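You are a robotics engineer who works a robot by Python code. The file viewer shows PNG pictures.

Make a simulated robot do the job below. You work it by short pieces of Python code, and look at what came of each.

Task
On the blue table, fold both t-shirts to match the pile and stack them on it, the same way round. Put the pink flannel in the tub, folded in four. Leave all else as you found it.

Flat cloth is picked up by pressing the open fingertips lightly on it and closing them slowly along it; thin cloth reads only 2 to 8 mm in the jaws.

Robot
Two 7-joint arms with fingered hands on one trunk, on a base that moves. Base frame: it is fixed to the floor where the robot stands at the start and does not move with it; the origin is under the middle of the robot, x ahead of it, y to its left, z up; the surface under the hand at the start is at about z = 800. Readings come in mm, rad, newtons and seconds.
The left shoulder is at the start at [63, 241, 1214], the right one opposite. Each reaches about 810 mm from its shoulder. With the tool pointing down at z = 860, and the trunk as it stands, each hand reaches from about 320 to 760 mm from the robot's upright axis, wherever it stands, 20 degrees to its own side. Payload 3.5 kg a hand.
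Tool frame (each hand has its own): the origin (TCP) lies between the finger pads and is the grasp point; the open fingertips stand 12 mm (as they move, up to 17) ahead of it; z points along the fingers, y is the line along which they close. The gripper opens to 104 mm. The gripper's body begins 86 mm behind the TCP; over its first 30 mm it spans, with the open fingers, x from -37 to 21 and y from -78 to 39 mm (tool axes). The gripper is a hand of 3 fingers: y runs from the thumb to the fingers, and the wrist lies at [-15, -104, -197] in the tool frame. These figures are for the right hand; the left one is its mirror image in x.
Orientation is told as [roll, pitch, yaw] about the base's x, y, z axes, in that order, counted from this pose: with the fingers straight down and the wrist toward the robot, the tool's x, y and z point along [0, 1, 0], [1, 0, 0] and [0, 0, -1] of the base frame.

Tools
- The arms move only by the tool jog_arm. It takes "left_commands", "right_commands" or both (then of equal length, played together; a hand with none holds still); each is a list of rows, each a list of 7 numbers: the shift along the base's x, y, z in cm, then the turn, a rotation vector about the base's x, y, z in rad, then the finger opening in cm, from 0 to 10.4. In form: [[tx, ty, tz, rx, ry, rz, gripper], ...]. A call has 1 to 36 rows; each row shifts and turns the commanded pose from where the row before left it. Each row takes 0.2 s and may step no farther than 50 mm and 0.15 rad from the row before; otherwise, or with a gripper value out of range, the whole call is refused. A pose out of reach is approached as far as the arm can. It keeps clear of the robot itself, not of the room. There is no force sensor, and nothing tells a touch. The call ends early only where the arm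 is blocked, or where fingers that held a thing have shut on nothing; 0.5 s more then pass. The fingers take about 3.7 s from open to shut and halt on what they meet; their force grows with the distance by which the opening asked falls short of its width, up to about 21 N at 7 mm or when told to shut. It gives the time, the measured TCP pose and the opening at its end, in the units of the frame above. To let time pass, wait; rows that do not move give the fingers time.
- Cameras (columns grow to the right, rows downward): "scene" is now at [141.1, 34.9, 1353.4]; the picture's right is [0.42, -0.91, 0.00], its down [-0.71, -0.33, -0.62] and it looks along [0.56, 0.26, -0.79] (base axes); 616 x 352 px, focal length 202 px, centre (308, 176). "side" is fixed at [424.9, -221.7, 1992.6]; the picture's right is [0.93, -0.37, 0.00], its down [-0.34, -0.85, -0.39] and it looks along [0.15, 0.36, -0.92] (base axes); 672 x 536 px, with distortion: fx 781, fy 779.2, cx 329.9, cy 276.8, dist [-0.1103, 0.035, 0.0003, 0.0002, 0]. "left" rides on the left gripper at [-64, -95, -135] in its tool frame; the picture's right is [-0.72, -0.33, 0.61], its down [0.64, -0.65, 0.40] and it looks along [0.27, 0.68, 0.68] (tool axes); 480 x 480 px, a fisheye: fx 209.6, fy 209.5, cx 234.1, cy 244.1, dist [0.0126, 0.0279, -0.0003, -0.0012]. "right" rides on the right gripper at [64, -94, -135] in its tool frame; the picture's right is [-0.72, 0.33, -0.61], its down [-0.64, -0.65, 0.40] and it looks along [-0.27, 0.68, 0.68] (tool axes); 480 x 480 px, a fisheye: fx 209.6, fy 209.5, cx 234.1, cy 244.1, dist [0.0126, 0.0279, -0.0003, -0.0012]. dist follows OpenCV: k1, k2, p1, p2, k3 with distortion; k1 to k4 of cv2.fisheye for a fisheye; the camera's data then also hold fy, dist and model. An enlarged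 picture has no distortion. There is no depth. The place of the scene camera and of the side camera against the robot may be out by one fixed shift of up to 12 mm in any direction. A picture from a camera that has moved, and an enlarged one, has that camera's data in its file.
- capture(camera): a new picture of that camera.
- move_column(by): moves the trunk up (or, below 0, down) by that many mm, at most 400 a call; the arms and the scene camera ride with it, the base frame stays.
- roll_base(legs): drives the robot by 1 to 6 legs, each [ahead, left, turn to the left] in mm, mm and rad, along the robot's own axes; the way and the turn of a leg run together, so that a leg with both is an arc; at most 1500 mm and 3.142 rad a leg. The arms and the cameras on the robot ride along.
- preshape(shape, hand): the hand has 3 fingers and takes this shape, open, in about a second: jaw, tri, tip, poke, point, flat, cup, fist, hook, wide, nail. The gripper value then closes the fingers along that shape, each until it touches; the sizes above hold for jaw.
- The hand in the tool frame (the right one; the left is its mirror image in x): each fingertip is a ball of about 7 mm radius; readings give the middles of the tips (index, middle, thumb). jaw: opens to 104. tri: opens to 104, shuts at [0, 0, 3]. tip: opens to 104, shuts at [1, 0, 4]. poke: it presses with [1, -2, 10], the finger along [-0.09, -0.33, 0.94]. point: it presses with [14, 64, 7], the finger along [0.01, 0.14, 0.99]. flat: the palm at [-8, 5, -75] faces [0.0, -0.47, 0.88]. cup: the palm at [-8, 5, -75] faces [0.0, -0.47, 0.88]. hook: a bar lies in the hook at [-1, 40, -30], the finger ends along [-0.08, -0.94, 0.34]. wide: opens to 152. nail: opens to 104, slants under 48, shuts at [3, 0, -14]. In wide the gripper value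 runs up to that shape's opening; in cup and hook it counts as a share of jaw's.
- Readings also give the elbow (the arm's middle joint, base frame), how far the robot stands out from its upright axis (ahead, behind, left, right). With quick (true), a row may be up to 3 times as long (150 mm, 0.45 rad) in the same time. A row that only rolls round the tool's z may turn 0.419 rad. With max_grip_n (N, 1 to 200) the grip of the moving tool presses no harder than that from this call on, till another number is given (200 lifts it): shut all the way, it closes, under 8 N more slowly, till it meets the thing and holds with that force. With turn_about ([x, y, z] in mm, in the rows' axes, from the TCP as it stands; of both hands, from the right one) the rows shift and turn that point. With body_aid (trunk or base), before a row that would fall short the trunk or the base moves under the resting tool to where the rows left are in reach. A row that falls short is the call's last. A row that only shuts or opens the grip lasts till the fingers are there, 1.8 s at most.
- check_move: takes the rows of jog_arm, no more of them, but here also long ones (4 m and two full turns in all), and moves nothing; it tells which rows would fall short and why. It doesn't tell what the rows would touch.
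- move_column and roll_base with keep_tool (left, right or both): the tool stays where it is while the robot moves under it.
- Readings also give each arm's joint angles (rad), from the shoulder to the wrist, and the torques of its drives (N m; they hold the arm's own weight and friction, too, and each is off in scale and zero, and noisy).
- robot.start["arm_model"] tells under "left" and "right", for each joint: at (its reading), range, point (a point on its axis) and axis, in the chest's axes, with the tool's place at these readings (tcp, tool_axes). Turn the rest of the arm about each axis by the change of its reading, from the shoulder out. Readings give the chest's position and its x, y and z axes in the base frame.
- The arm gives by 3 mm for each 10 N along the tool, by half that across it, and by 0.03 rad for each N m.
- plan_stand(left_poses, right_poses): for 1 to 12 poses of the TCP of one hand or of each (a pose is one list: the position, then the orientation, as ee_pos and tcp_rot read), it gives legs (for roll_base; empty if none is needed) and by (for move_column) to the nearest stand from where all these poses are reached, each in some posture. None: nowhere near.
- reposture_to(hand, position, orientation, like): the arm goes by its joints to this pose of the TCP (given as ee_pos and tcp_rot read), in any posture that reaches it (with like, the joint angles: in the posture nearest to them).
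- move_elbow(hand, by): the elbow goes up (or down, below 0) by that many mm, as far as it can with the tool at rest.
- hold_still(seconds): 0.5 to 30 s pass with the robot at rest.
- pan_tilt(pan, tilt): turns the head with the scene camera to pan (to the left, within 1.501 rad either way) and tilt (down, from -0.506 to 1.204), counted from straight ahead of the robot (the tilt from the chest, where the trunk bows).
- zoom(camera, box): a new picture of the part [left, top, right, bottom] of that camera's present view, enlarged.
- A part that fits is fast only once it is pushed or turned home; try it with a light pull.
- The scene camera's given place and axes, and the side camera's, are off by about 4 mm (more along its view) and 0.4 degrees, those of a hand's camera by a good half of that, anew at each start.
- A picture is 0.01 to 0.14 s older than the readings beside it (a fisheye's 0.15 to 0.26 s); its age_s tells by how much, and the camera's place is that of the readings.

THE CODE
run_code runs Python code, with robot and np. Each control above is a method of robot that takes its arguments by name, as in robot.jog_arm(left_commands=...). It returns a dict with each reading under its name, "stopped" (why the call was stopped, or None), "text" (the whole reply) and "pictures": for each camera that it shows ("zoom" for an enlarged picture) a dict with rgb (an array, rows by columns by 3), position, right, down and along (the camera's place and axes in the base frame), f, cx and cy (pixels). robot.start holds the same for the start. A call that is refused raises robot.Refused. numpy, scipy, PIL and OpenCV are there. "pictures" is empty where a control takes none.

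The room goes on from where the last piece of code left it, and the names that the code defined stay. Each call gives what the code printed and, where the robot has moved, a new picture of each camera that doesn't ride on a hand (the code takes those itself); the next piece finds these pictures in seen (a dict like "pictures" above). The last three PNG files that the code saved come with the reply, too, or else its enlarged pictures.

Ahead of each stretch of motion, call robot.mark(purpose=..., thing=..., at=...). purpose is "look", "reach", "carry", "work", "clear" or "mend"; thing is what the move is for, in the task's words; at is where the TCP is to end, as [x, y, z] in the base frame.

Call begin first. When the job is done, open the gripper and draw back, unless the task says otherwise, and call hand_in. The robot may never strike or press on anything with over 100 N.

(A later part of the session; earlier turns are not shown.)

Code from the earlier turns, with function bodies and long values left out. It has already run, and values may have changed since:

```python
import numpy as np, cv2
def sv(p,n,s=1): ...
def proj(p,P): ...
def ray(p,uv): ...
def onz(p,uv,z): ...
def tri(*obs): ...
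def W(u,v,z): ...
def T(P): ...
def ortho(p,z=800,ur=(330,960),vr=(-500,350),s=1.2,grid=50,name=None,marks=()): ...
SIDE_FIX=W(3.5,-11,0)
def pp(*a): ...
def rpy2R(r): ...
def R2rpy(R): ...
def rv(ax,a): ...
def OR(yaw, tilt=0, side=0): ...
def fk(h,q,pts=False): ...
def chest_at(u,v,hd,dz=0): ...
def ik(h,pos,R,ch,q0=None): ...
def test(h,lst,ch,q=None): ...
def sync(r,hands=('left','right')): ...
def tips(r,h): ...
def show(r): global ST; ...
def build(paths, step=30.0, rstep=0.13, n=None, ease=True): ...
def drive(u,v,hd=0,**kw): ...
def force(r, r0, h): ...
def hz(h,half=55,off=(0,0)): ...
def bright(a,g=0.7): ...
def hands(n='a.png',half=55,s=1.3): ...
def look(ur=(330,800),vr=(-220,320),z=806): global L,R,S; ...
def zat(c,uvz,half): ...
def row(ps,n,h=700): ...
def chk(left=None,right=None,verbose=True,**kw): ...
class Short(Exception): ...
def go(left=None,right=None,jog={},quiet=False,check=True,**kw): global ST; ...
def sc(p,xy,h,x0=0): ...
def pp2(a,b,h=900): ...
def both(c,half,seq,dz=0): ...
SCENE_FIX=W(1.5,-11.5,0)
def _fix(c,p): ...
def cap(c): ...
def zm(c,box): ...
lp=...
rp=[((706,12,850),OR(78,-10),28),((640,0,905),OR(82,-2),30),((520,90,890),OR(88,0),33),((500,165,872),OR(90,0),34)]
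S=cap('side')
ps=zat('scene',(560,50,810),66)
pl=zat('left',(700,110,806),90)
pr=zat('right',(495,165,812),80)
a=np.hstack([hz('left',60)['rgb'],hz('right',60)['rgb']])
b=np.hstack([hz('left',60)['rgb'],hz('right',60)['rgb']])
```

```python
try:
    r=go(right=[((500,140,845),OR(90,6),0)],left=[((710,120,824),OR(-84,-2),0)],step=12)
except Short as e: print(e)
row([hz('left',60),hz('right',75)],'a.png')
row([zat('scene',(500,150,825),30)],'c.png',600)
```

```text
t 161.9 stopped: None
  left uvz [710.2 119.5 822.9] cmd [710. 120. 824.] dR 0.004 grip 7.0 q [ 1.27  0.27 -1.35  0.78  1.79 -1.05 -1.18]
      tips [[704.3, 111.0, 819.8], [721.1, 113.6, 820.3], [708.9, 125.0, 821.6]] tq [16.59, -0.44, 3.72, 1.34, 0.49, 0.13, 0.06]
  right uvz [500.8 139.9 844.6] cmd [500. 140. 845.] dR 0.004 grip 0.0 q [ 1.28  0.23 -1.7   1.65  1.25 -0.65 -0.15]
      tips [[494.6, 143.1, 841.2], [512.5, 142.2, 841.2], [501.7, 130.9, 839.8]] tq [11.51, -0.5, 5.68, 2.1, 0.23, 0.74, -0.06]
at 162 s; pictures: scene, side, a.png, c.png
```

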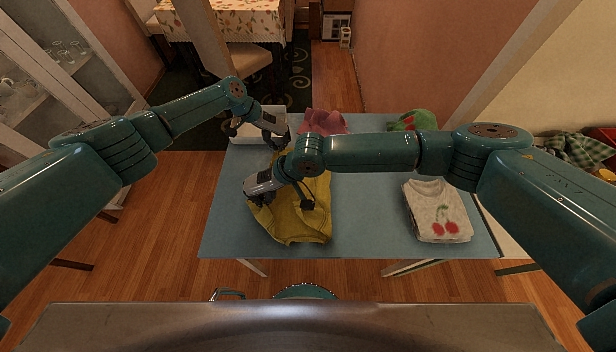

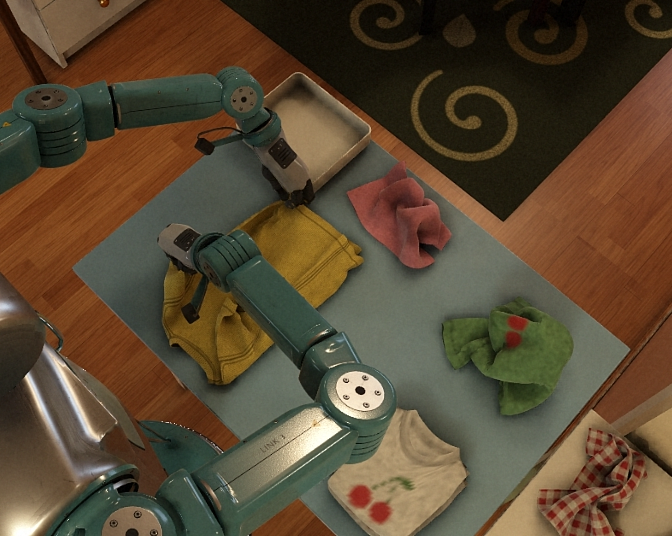

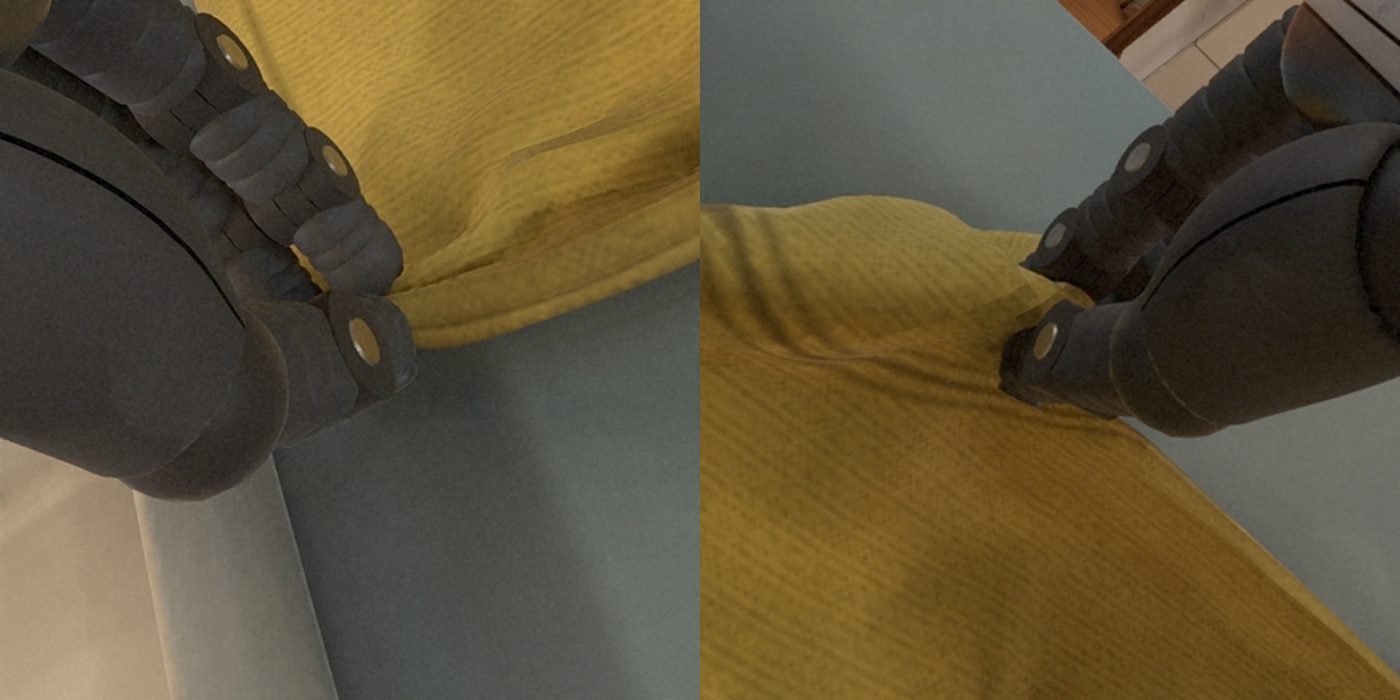

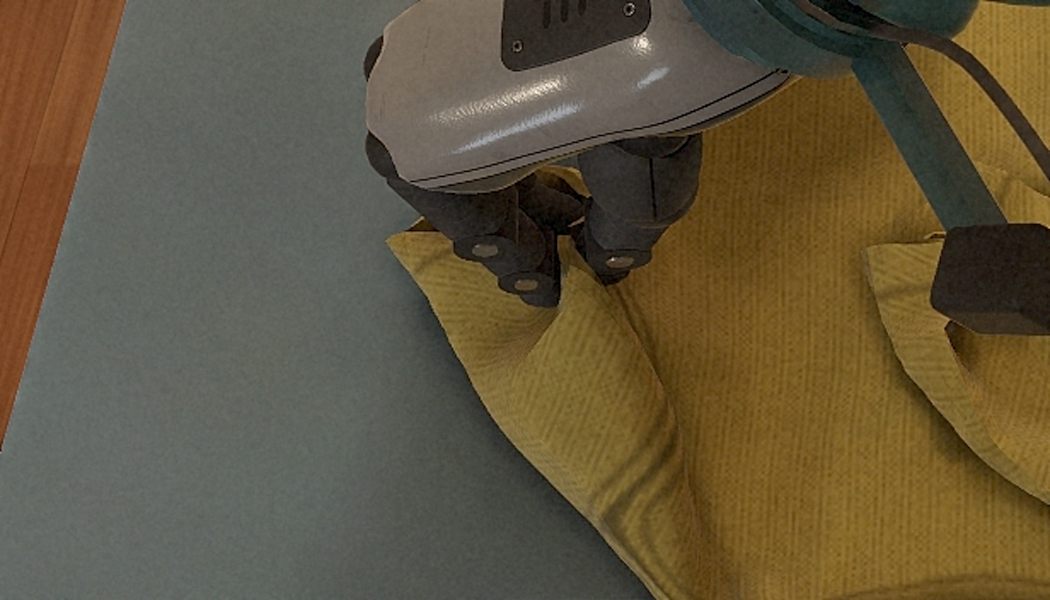

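```python
rp=[((498,90,876),OR(90,14),0),((496,35,866),OR(90,24),0),((495,12,845),OR(90,30),0)]
lp=[((710,106,835),OR(-82,-8),0),((710,84,833),OR(-80,-14),0),((710,66,824),OR(-78,-17),0)]
try: r=go(left=lp,right=rp,step=18)
except Short as e: print(e)
S=cap('side');ps=zat('scene',(560,50,810),66);L=cap('left')
a=ortho(S,z=810,ur=(380,760),vr=(-100,200),s=2.0);b=ortho(ps,z=810,ur=(380,760),vr=(-100,200),s=2.0);c=ortho(L,z=810,ur=(380,760),vr=(-100,200),s=2.0)
sv(np.hstack([a,b,c]),'a.png')
row([ps],'c.png',800)
```

```text
t 164.5 stopped: None
  left uvz [709.7  65.6 823.1] cmd [710.  66. 824.] dR 0.001 grip 7.0 q [ 1.36 -0.02 -1.5   0.55  1.6  -1.09 -0.87]
      tips [[704.5, 57.6, 818.1], [721.0, 61.8, 818.7], [707.7, 71.1, 823.3]] tq [16.75, -0.83, 2.74, 0.81, 0.3, 0.23, -0.01]
  right uvz [495.5  11.9 844.5] cmd [495.  12. 845.] dR 0.005 grip 0.0 q [ 0.87  0.76 -1.36  1.8   2.06 -0.52 -1.31]
      tips [[489.3, 16.2, 842.8], [507.2, 15.5, 842.3], [496.4, 5.7, 836.5]] tq [9.65, 2.07, 4.21, 3.61, 0.42, 0.22, 0.06]
at 165 s; pictures: scene, side, a.png, c.png
```

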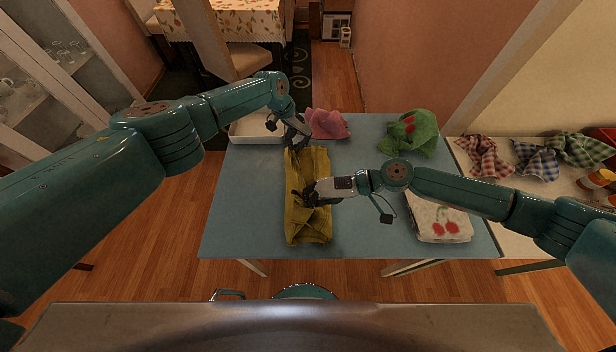

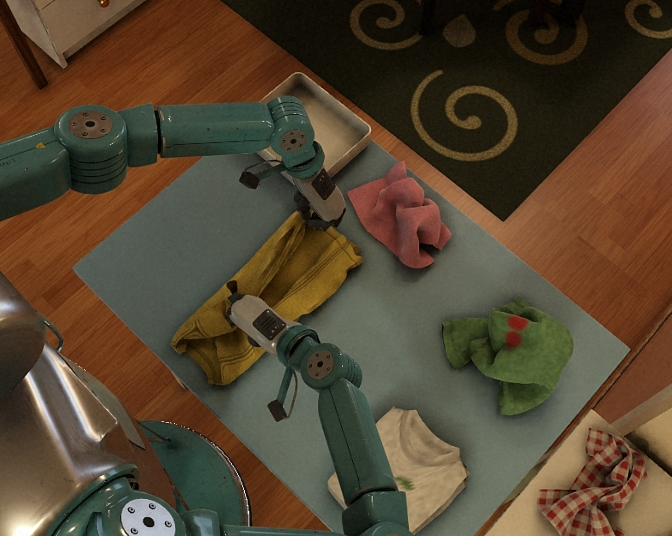

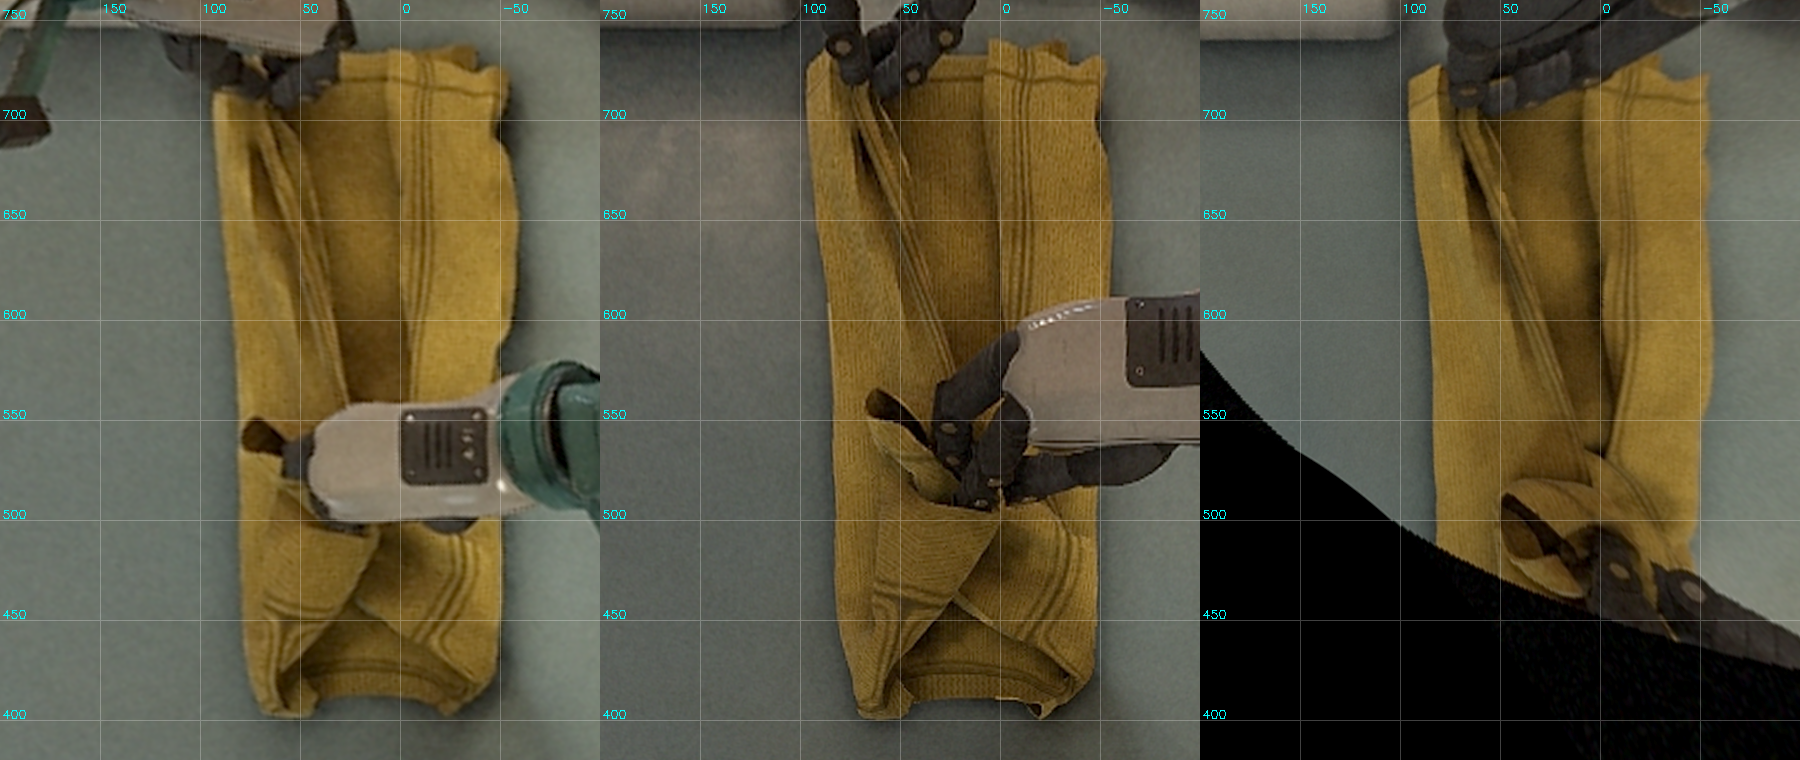

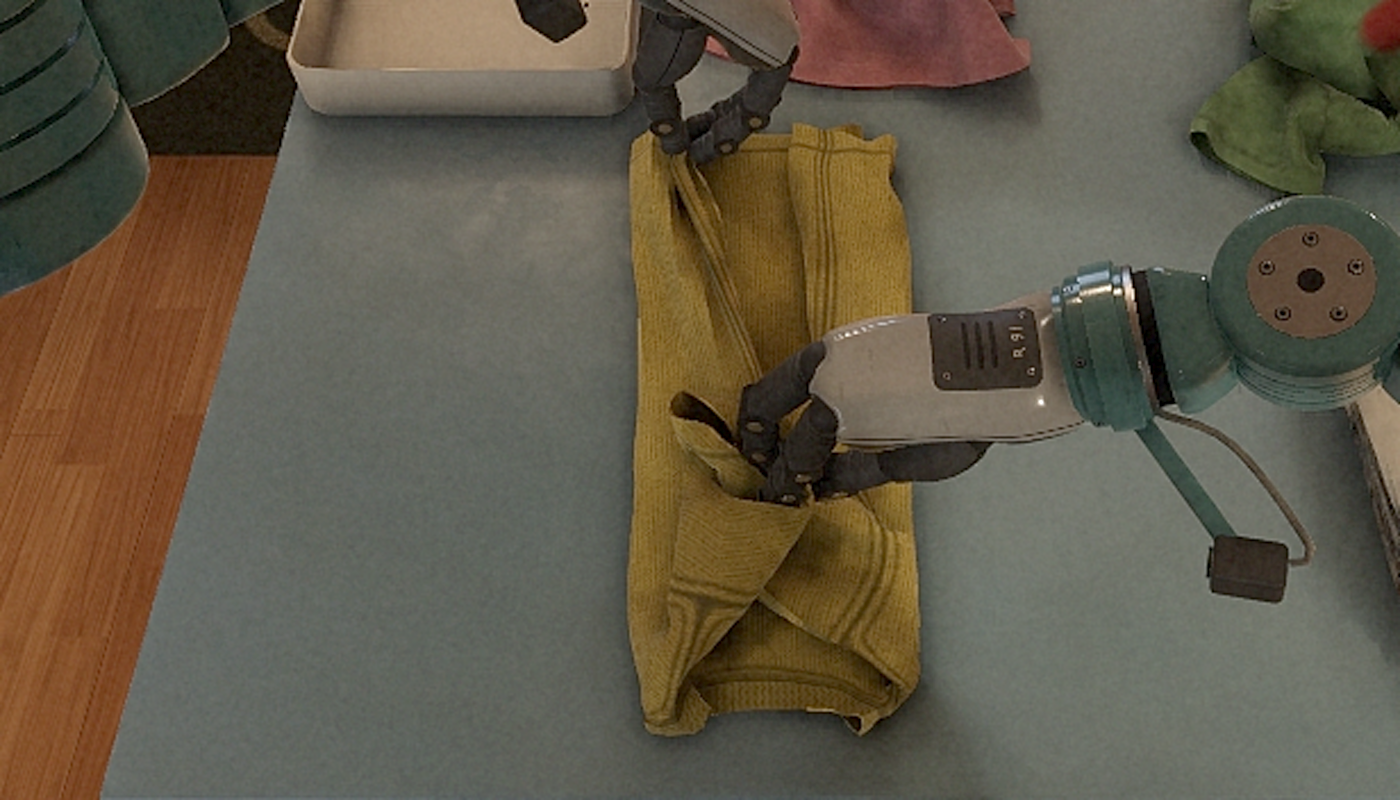

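```python
robot.mark(purpose='mend',thing='yellow t-shirt, move the left crease outward',at=W(497,50,836).tolist())
rp=[((497,55,868),OR(90,18),0),((498,105,868),OR(90,8),0),((499,143,845),OR(90,0),0)]
r=go(right=rp,step=20,quiet=True)
a=ortho(zat('scene',(560,50,810),66),z=810,ur=(380,760),vr=(-100,200),s=2.0)
rp=[((498,108,862),OR(90,10),0),((497,66,852),OR(90,22),0),((497,52,836),OR(90,28),0)]
r=go(right=rp,step=20)
S=cap('side');ps=zat('scene',(560,50,810),66)
b=ortho(S,z=810,ur=(380,760),vr=(-100,200),s=2.0);c=ortho(ps,z=810,ur=(380,760),vr=(-100,200),s=2.0)
sv(np.hstack([a,b,c]),'a.png')
```

```text
t 168.7 stopped: None
  left uvz [709.9  65.8 823.2] cmd [710.  66. 824.] dR 0.002 grip 7.0 q [ 1.36 -0.02 -1.5   0.55  1.6  -1.09 -0.88]
      tips [[704.7, 57.8, 818.2], [721.2, 62.0, 818.8], [708.0, 71.3, 823.4]] tq [16.85, -1.51, 2.79, 0.26, 0.33, 0.1, -0.02]
  right uvz [497.4  51.9 835.7] cmd [497.  52. 836.] dR 0.004 grip 0.0 q [ 0.98  0.64 -1.51  1.75  1.97 -0.42 -1.16]
      tips [[491.2, 56.2, 833.8], [509.1, 55.4, 833.3], [498.3, 45.4, 827.9]] tq [9.88, 1.86, 5.01, 2.9, 0.48, 0.26, -0.05]
at 169 s; pictures: scene, side, a.png
```

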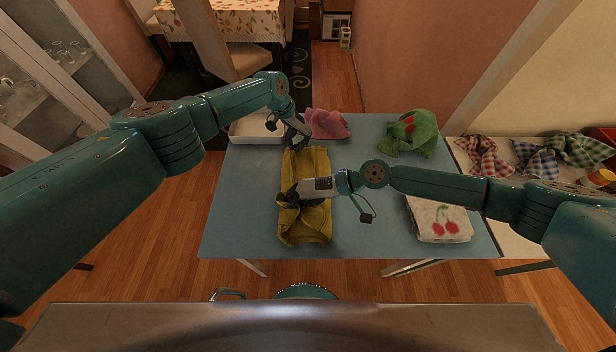

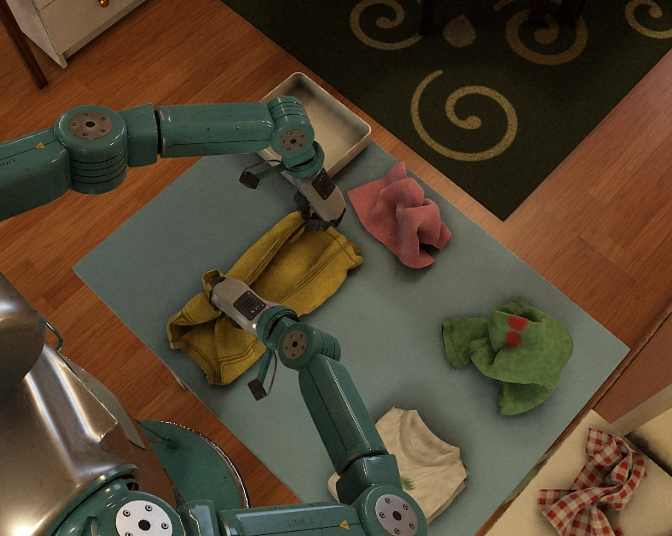

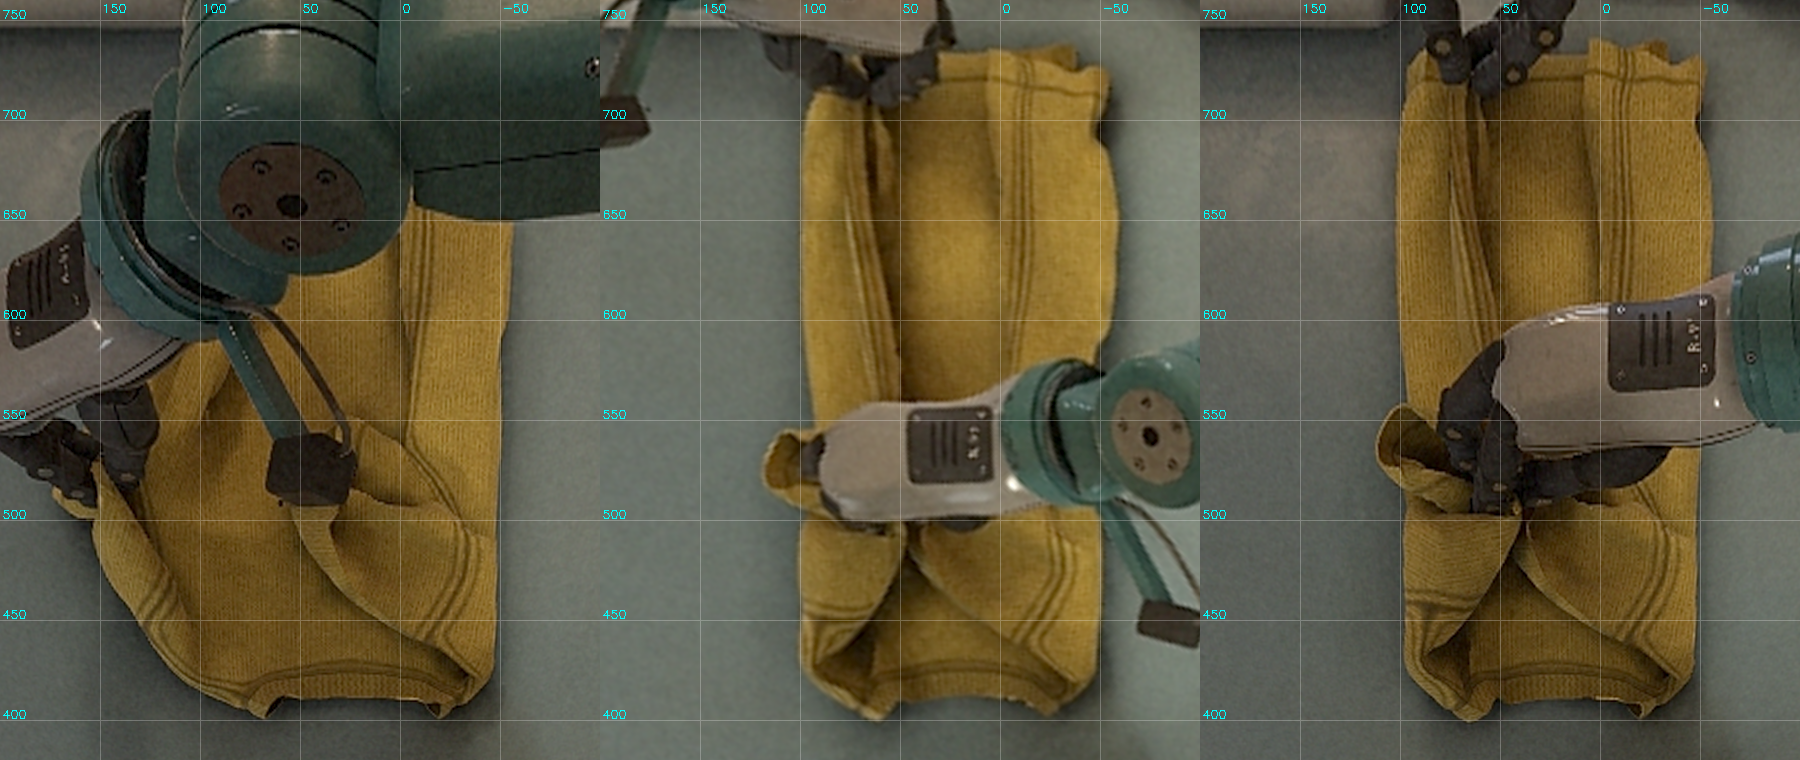

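```python
robot.mark(purpose='clear',thing='yellow t-shirt',at=W(500,20,885).tolist())
r=go(left=[((710,62,826),None,22)],right=[((497,47,838),None,22)],n=5,ease=False,quiet=True)
r=go(left=[((708,46,850),OR(-78,-12),28),((640,150,900),OR(-75,0),32)],right=[((497,22,856),OR(90,24),28),((490,-30,895),OR(75,10),32)],step=30)
S=cap('side');ps=zat('scene',(560,25,810),60)
b=ortho(S,z=812,ur=(380,760),vr=(-100,200),s=2.0);c=ortho(ps,z=812,ur=(380,760),vr=(-100,200),s=2.0)
sv(np.hstack([b,c]),'a.png')
pl=zat('left',(530,70,815),75);pr=zat('right',(500,60,815),75)
row([pl,pr],'b.png',900)
```

```text
t 172.5 stopped: None
  left uvz [639.4 149.6 899.3] cmd [640. 150. 900.] dR 0.005 grip 29.3 q [ 1.32  0.71 -1.41  1.57  1.64 -0.92 -0.6 ]
      tips [[639.9, 126.6, 895.4], [655.4, 131.3, 896.0], [634.0, 171.6, 896.1]] tq [14.32, 0.59, 5.94, 0.71, 0.45, 0.32, 0.01]
  right uvz [491.  -30.4 894.3] cmd [490. -30. 895.] dR 0.004 grip 31.7 q [ 1.34  0.88 -1.71  2.2   1.05 -0.56  0.12]
      tips [[491.1, -6.6, 893.8], [507.7, -10.7, 894.4], [485.4, -52.9, 886.7]] tq [9.58, 1.39, 4.87, 1.71, 0.12, 0.79, -0.06]
at 172 s; pictures: scene, side, a.png, b.png
```

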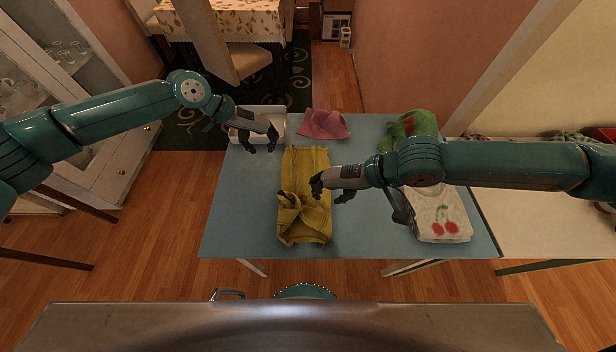

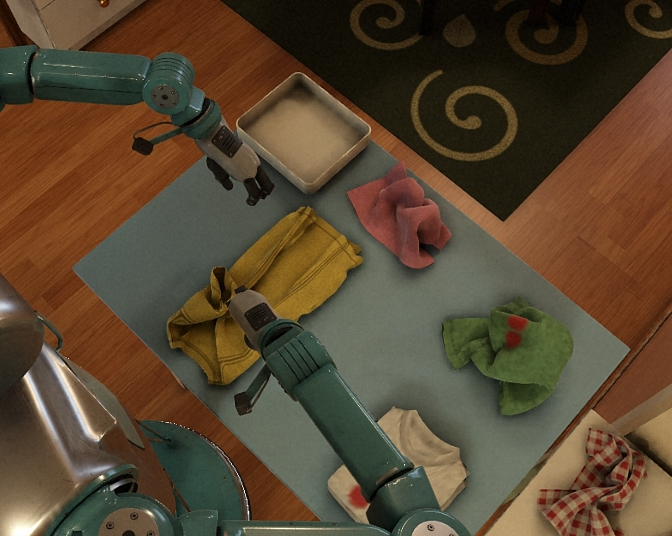

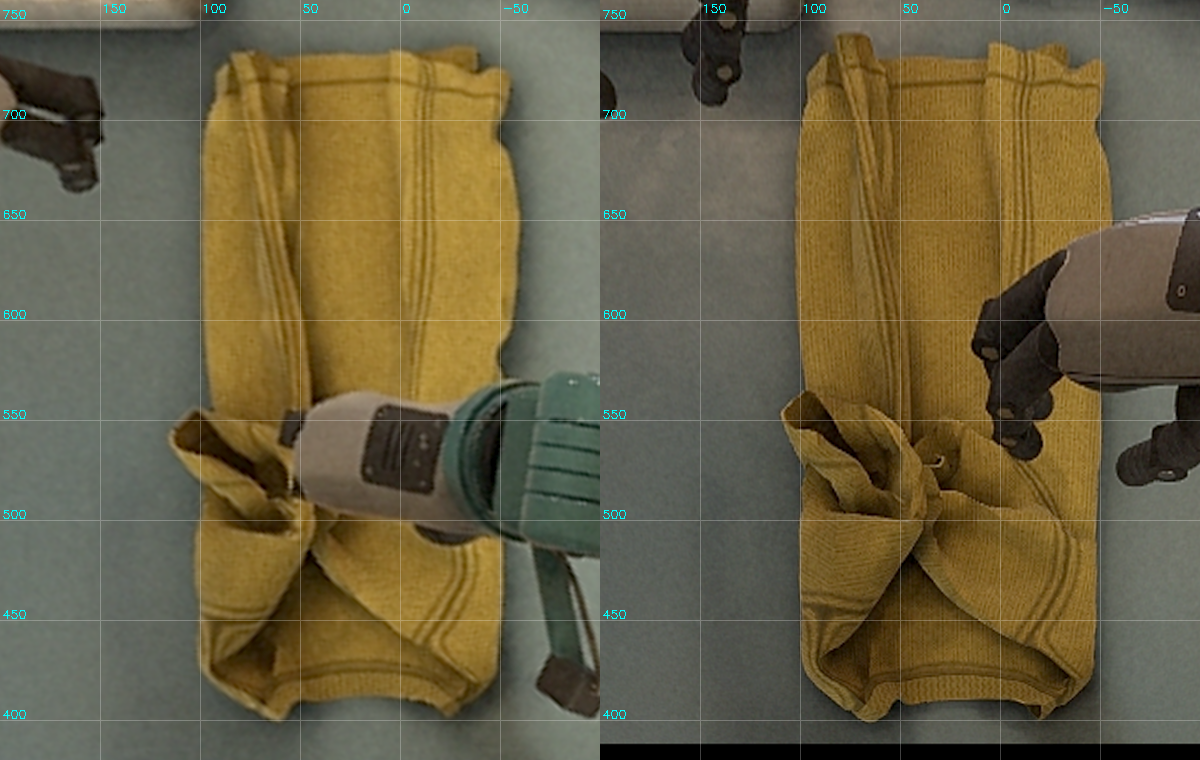

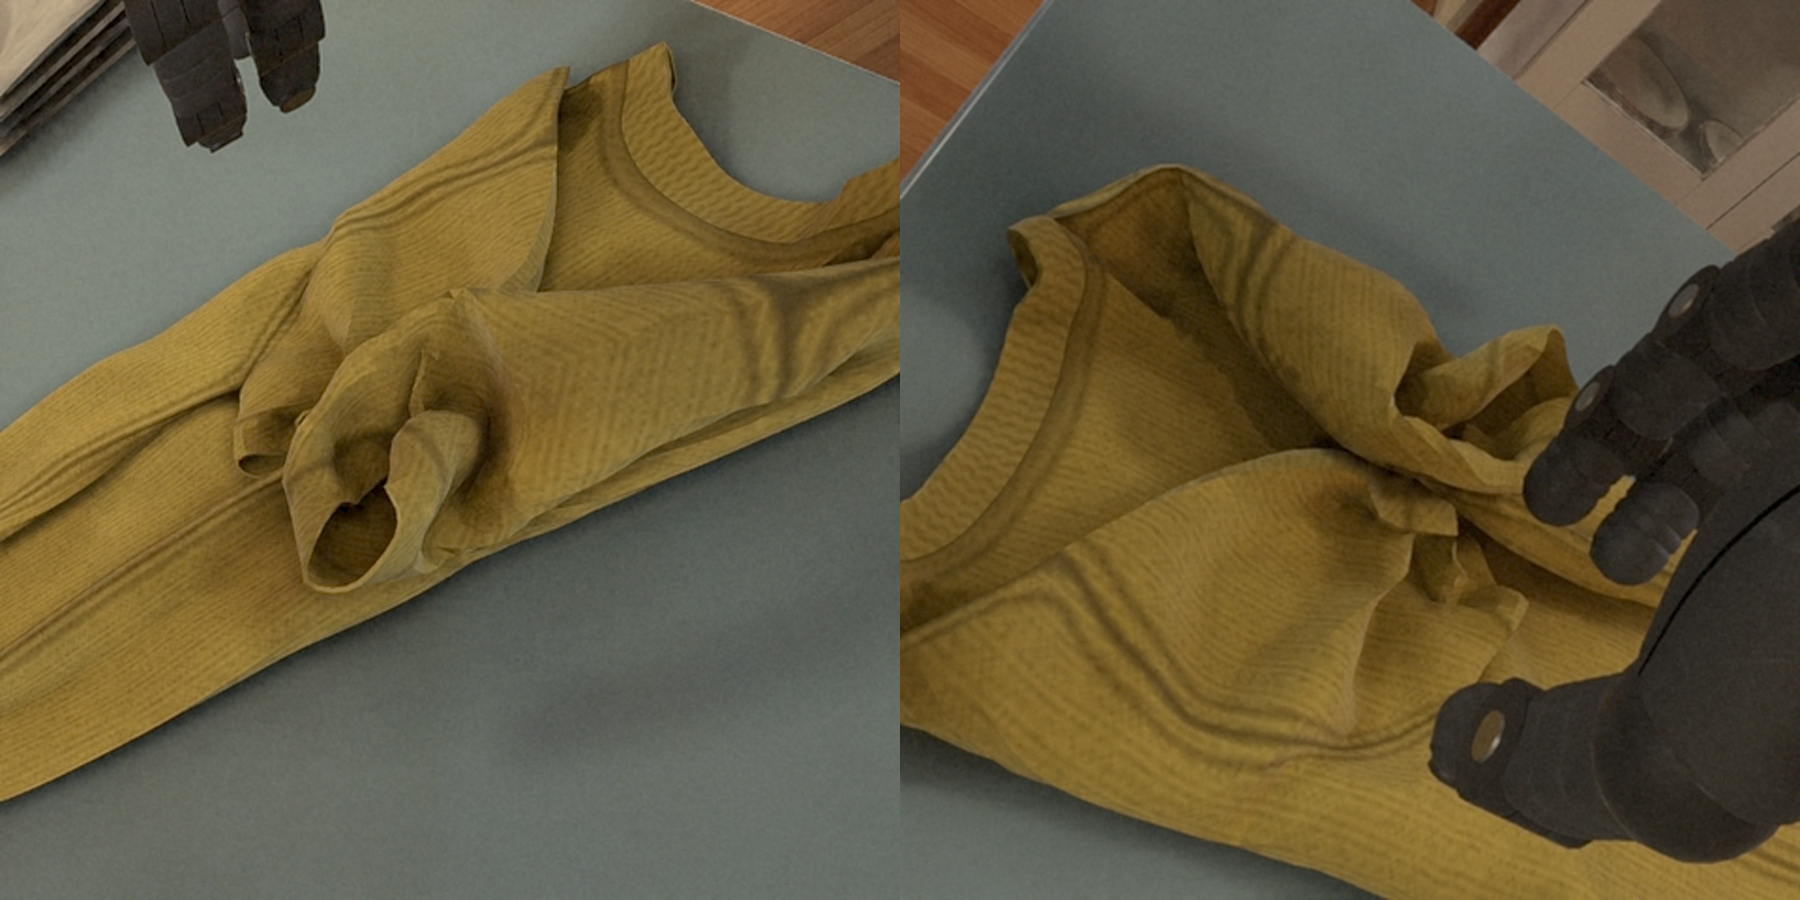

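```python
pp(sc(pl,(330,590),900),sc(pr,(1555,327),900,900),(ps,proj(ps,W(560,103,812))),(S,proj(S,W(550,110,812))))
pp(sc(pl,(455,290),900),sc(pr,(1395,410),900,900))
pp(sc(pl,(570,68),900),(ps,proj(ps,W(421,-33,812))))
pp(sc(pl,(666,43),900),(ps,proj(ps,W(401,-21,812))))
pp(sc(pr,(1175,167),900,900),(ps,proj(ps,W(432,96,812))),(S,proj(S,W(428,99,812))))
pp(sc(pr,(1012,228),900,900),(ps,proj(ps,W(400,67,812))),(S,proj(S,W(400,64,812))))
```

```text
[540.5 103.  838.4] [ 3.3 10.2  6.5  5.6]
[482.   43.7 842.4] [2.5 2.5]
[415.7 -30.  821.7] [3.2 3.2]
[397.7 -18.9 818.1] [2.3 2.3]
[424.7  92.6 829.3] [3.5 2.2 1.6]
[399.8  66.1 810.2] [1.1 1.2 1.4]
at 172 s; pictures: none, as the robot has not moved
```

```python
robot.mark(purpose='mend',thing='yellow t-shirt, lay the left cuff flat',at=W(505,-5,832).tolist())
r=go(left=[((545,100,880),OR(-35,0),36),((534,91,831),OR(-28,0),36)],right=[((470,-110,900),OR(55,5),32),((460,-150,895),OR(50,3),32)],step=26,quiet=True)
r=go(left=[((534,91,831),OR(-28,0),0)],n=7,ease=False,jog=dict(max_grip_n=10))
row([hz('left',70),zat('right',(530,90,830),45)],'b.png')
```

```text
t 177.1 stopped: None
  left uvz [533.5  90.4 829.8] cmd [534.  91. 831.] dR 0.003 grip 11.9 q [ 1.02  0.64 -1.52  2.11  0.37 -1.2   1.09]
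      tips [[539.5, 81.1, 827.3], [548.4, 94.0, 827.1], [529.6, 90.9, 830.1]] tq [10.41, 0.74, 4.71, 2.8, -0.42, 0.26, 0.03]
  right uvz [ 460.7 -150.4  894.3] cmd [ 460. -150.  895.] dR 0.005 grip 31.7 q [ 1.17  1.29 -1.6   2.47  0.72 -0.73  0.54]
      tips [[470.6, -129.0, 891.0], [484.0, -139.6, 891.5], [445.7, -169.0, 889.6]] tq [6.17, 3.78, 4.04, 2.37, -0.1, 0.6, -0.03]
at 177 s; pictures: scene, side, b.png
```

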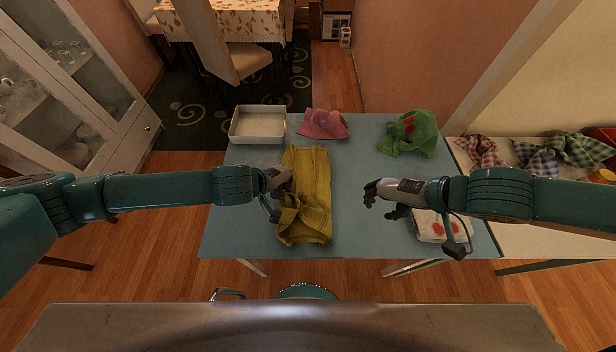

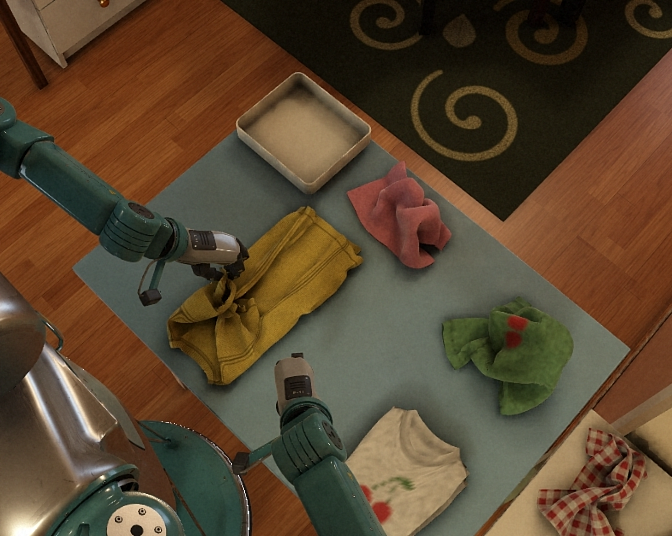

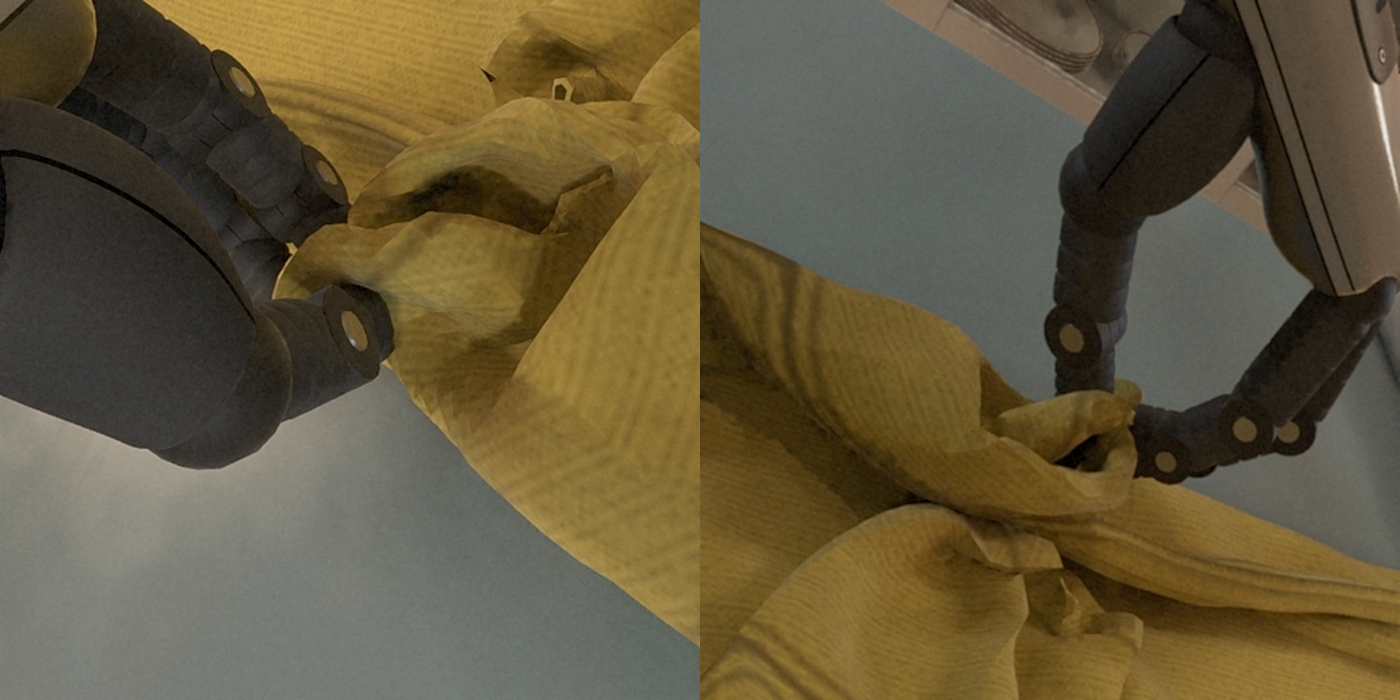

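```python
try: r=go(left=[((530,72,862),OR(-28,0,5),0),((520,28,862),OR(-30,-4,12),0),((516,8,846),OR(-32,-6,16),0)],step=16)
except Short as e: print(e)
S=cap('side');ps=zat('scene',(560,25,810),60)
b=ortho(S,z=812,ur=(380,760),vr=(-100,200),s=2.0);c=ortho(ps,z=812,ur=(380,760),vr=(-100,200),s=2.0)
sv(np.hstack([b,c]),'a.png')
row([hz('left',100),zat('right',(500,40,825),60)],'b.png')
```

```text
t 179.3 stopped: None
  left uvz [515.7   8.6 844.8] cmd [516.   8. 846.] dR 0.006 grip 5.9 q [ 1.12  0.19 -1.61  1.93  0.4  -1.62  1.04]
      tips [[521.4, 1.4, 838.6], [529.3, 13.0, 844.7], [511.9, 10.0, 844.4]] tq [11.06, -2.07, 4.55, 2.37, -0.59, 0.01, 0.06]
  right uvz [ 460.7 -150.3  894.3] cmd [ 460. -150.  895.] dR 0.004 grip 31.7 q [ 1.17  1.29 -1.6   2.47  0.72 -0.73  0.54]
      tips [[470.6, -128.9, 891.0], [484.1, -139.5, 891.5], [445.8, -169.0, 889.6]] tq [5.99, 4.17, 4.08, 2.42, -0.09, 0.65, -0.05]
at 180 s; pictures: scene, side, a.png, b.png
```

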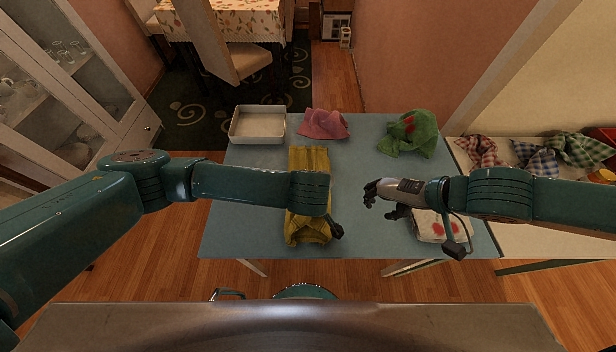

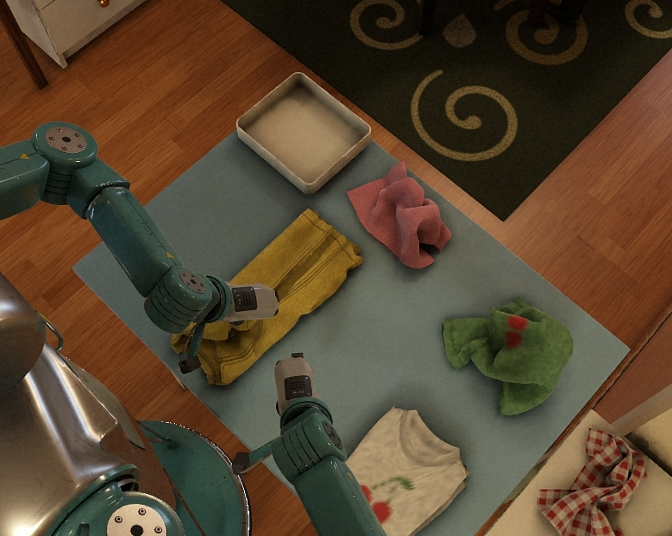

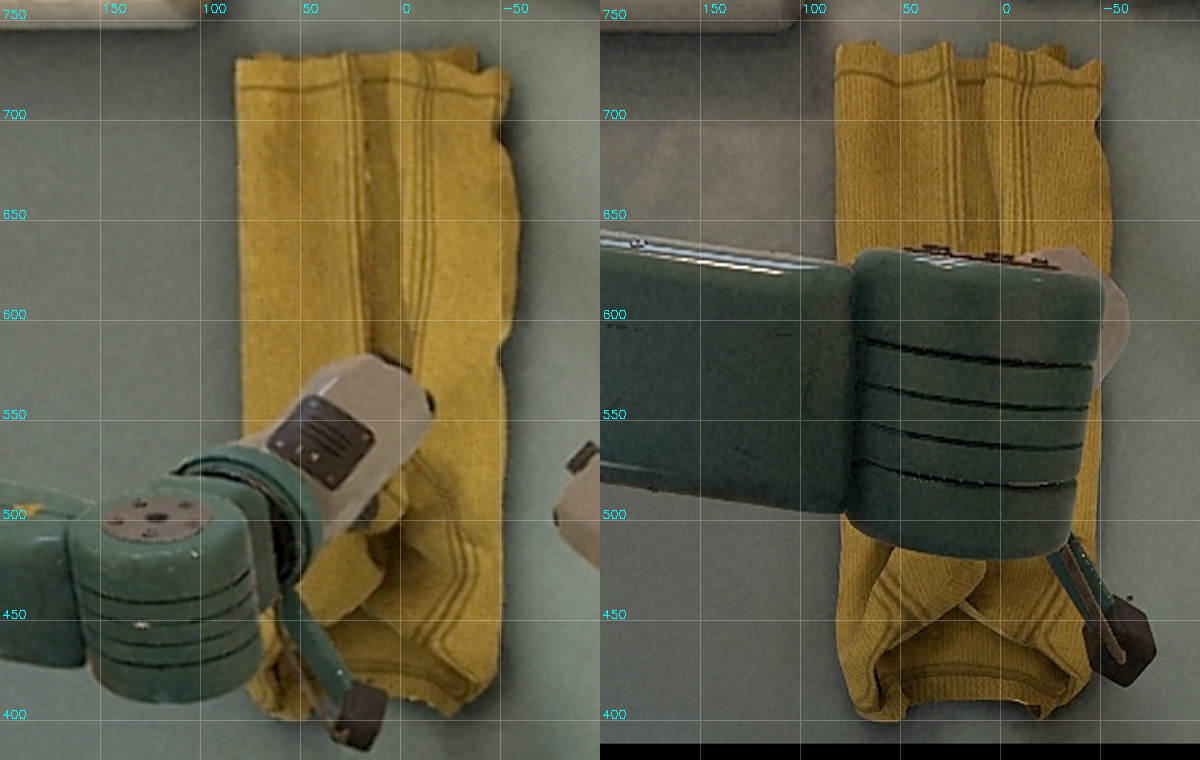

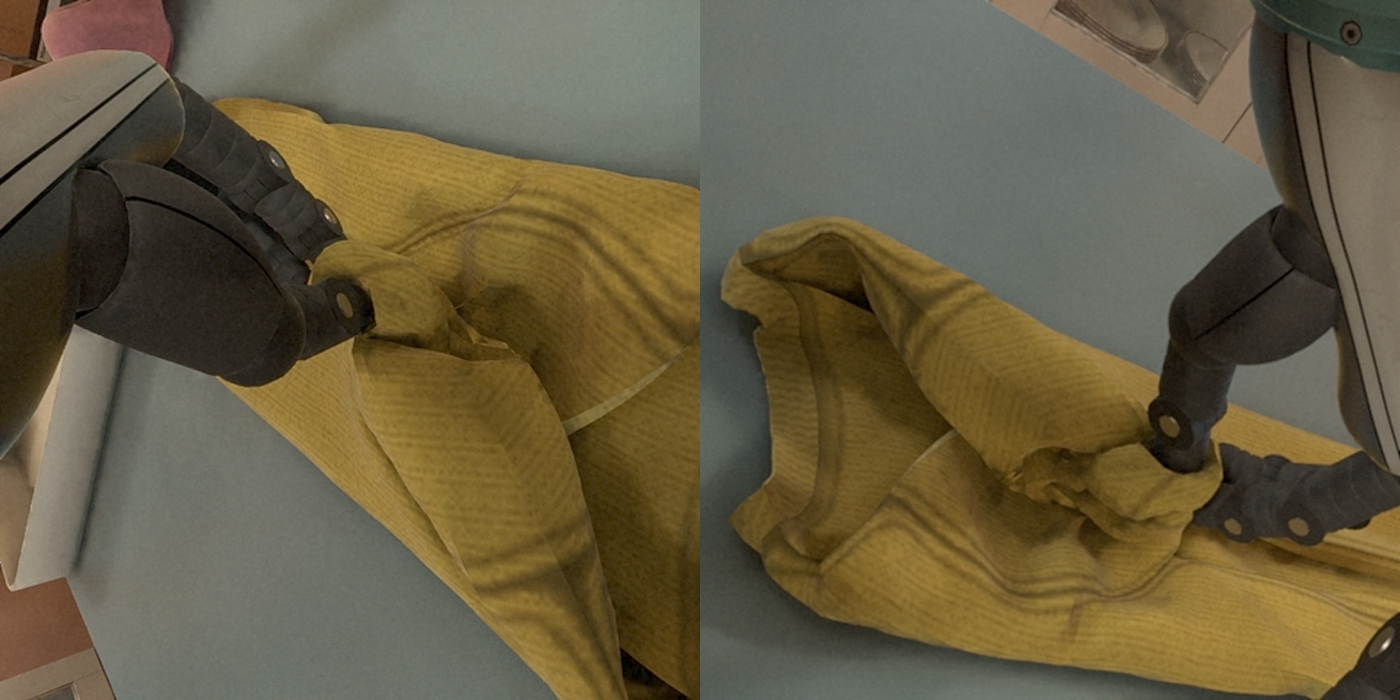

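```python
robot.mark(purpose='mend',thing='yellow t-shirt, draw the left sleeve out straight',at=W(535,185,828).tolist())
try:
    r=go(left=[((520,60,874),OR(-40,0,6),0),((526,115,874),OR(-55,4,0),0)],right=[((500,-90,885),OR(62,3),36),((530,-22,850),OR(70,2),40)],step=24,quiet=True)
    r=go(left=[((530,145,858),OR(-65,6,0),0)],right=[((530,-20,814),OR(70,2),40)],step=14,quiet=True)
    r=go(left=[((530,186,828),OR(-80,12,0),0)],step=12)
except Short as e: print(e)
S=cap('side');ps=zat('scene',(560,60,810),64)
b=ortho(S,z=810,ur=(380,760),vr=(-100,260),s=2.0);c=ortho(ps,z=810,ur=(380,760),vr=(-100,260),s=2.0)
sv(np.hstack([b,c]),'a.png')
row([hz('left',100),zat('right',(500,140,815),70)],'b.png')
```

```text
t 185.0 stopped: None
  left uvz [529.6 185.5 826.9] cmd [530. 186. 828.] dR 0.004 grip 5.9 q [ 1.23  1.02 -1.72  1.84  2.   -0.47 -1.1 ]
      tips [[524.7, 174.6, 824.9], [541.7, 178.0, 826.7], [527.9, 188.9, 825.5]] tq [9.8, 2.53, 5.3, 1.18, 0.45, 0.13, 0.02]
  right uvz [530.6 -20.1 813.7] cmd [530. -20. 814.] dR 0.005 grip 40.7 q [ 1.24  0.68 -1.74  1.9   0.96 -0.61  0.18]
      tips [[534.3, 6.9, 810.4], [549.2, 1.6, 811.1], [520.7, -45.8, 809.6]] tq [9.56, 1.54, 4.15, 1.55, -0.01, 0.44, -0.09]
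at 185 s; pictures: scene, side, a.png, b.png
```

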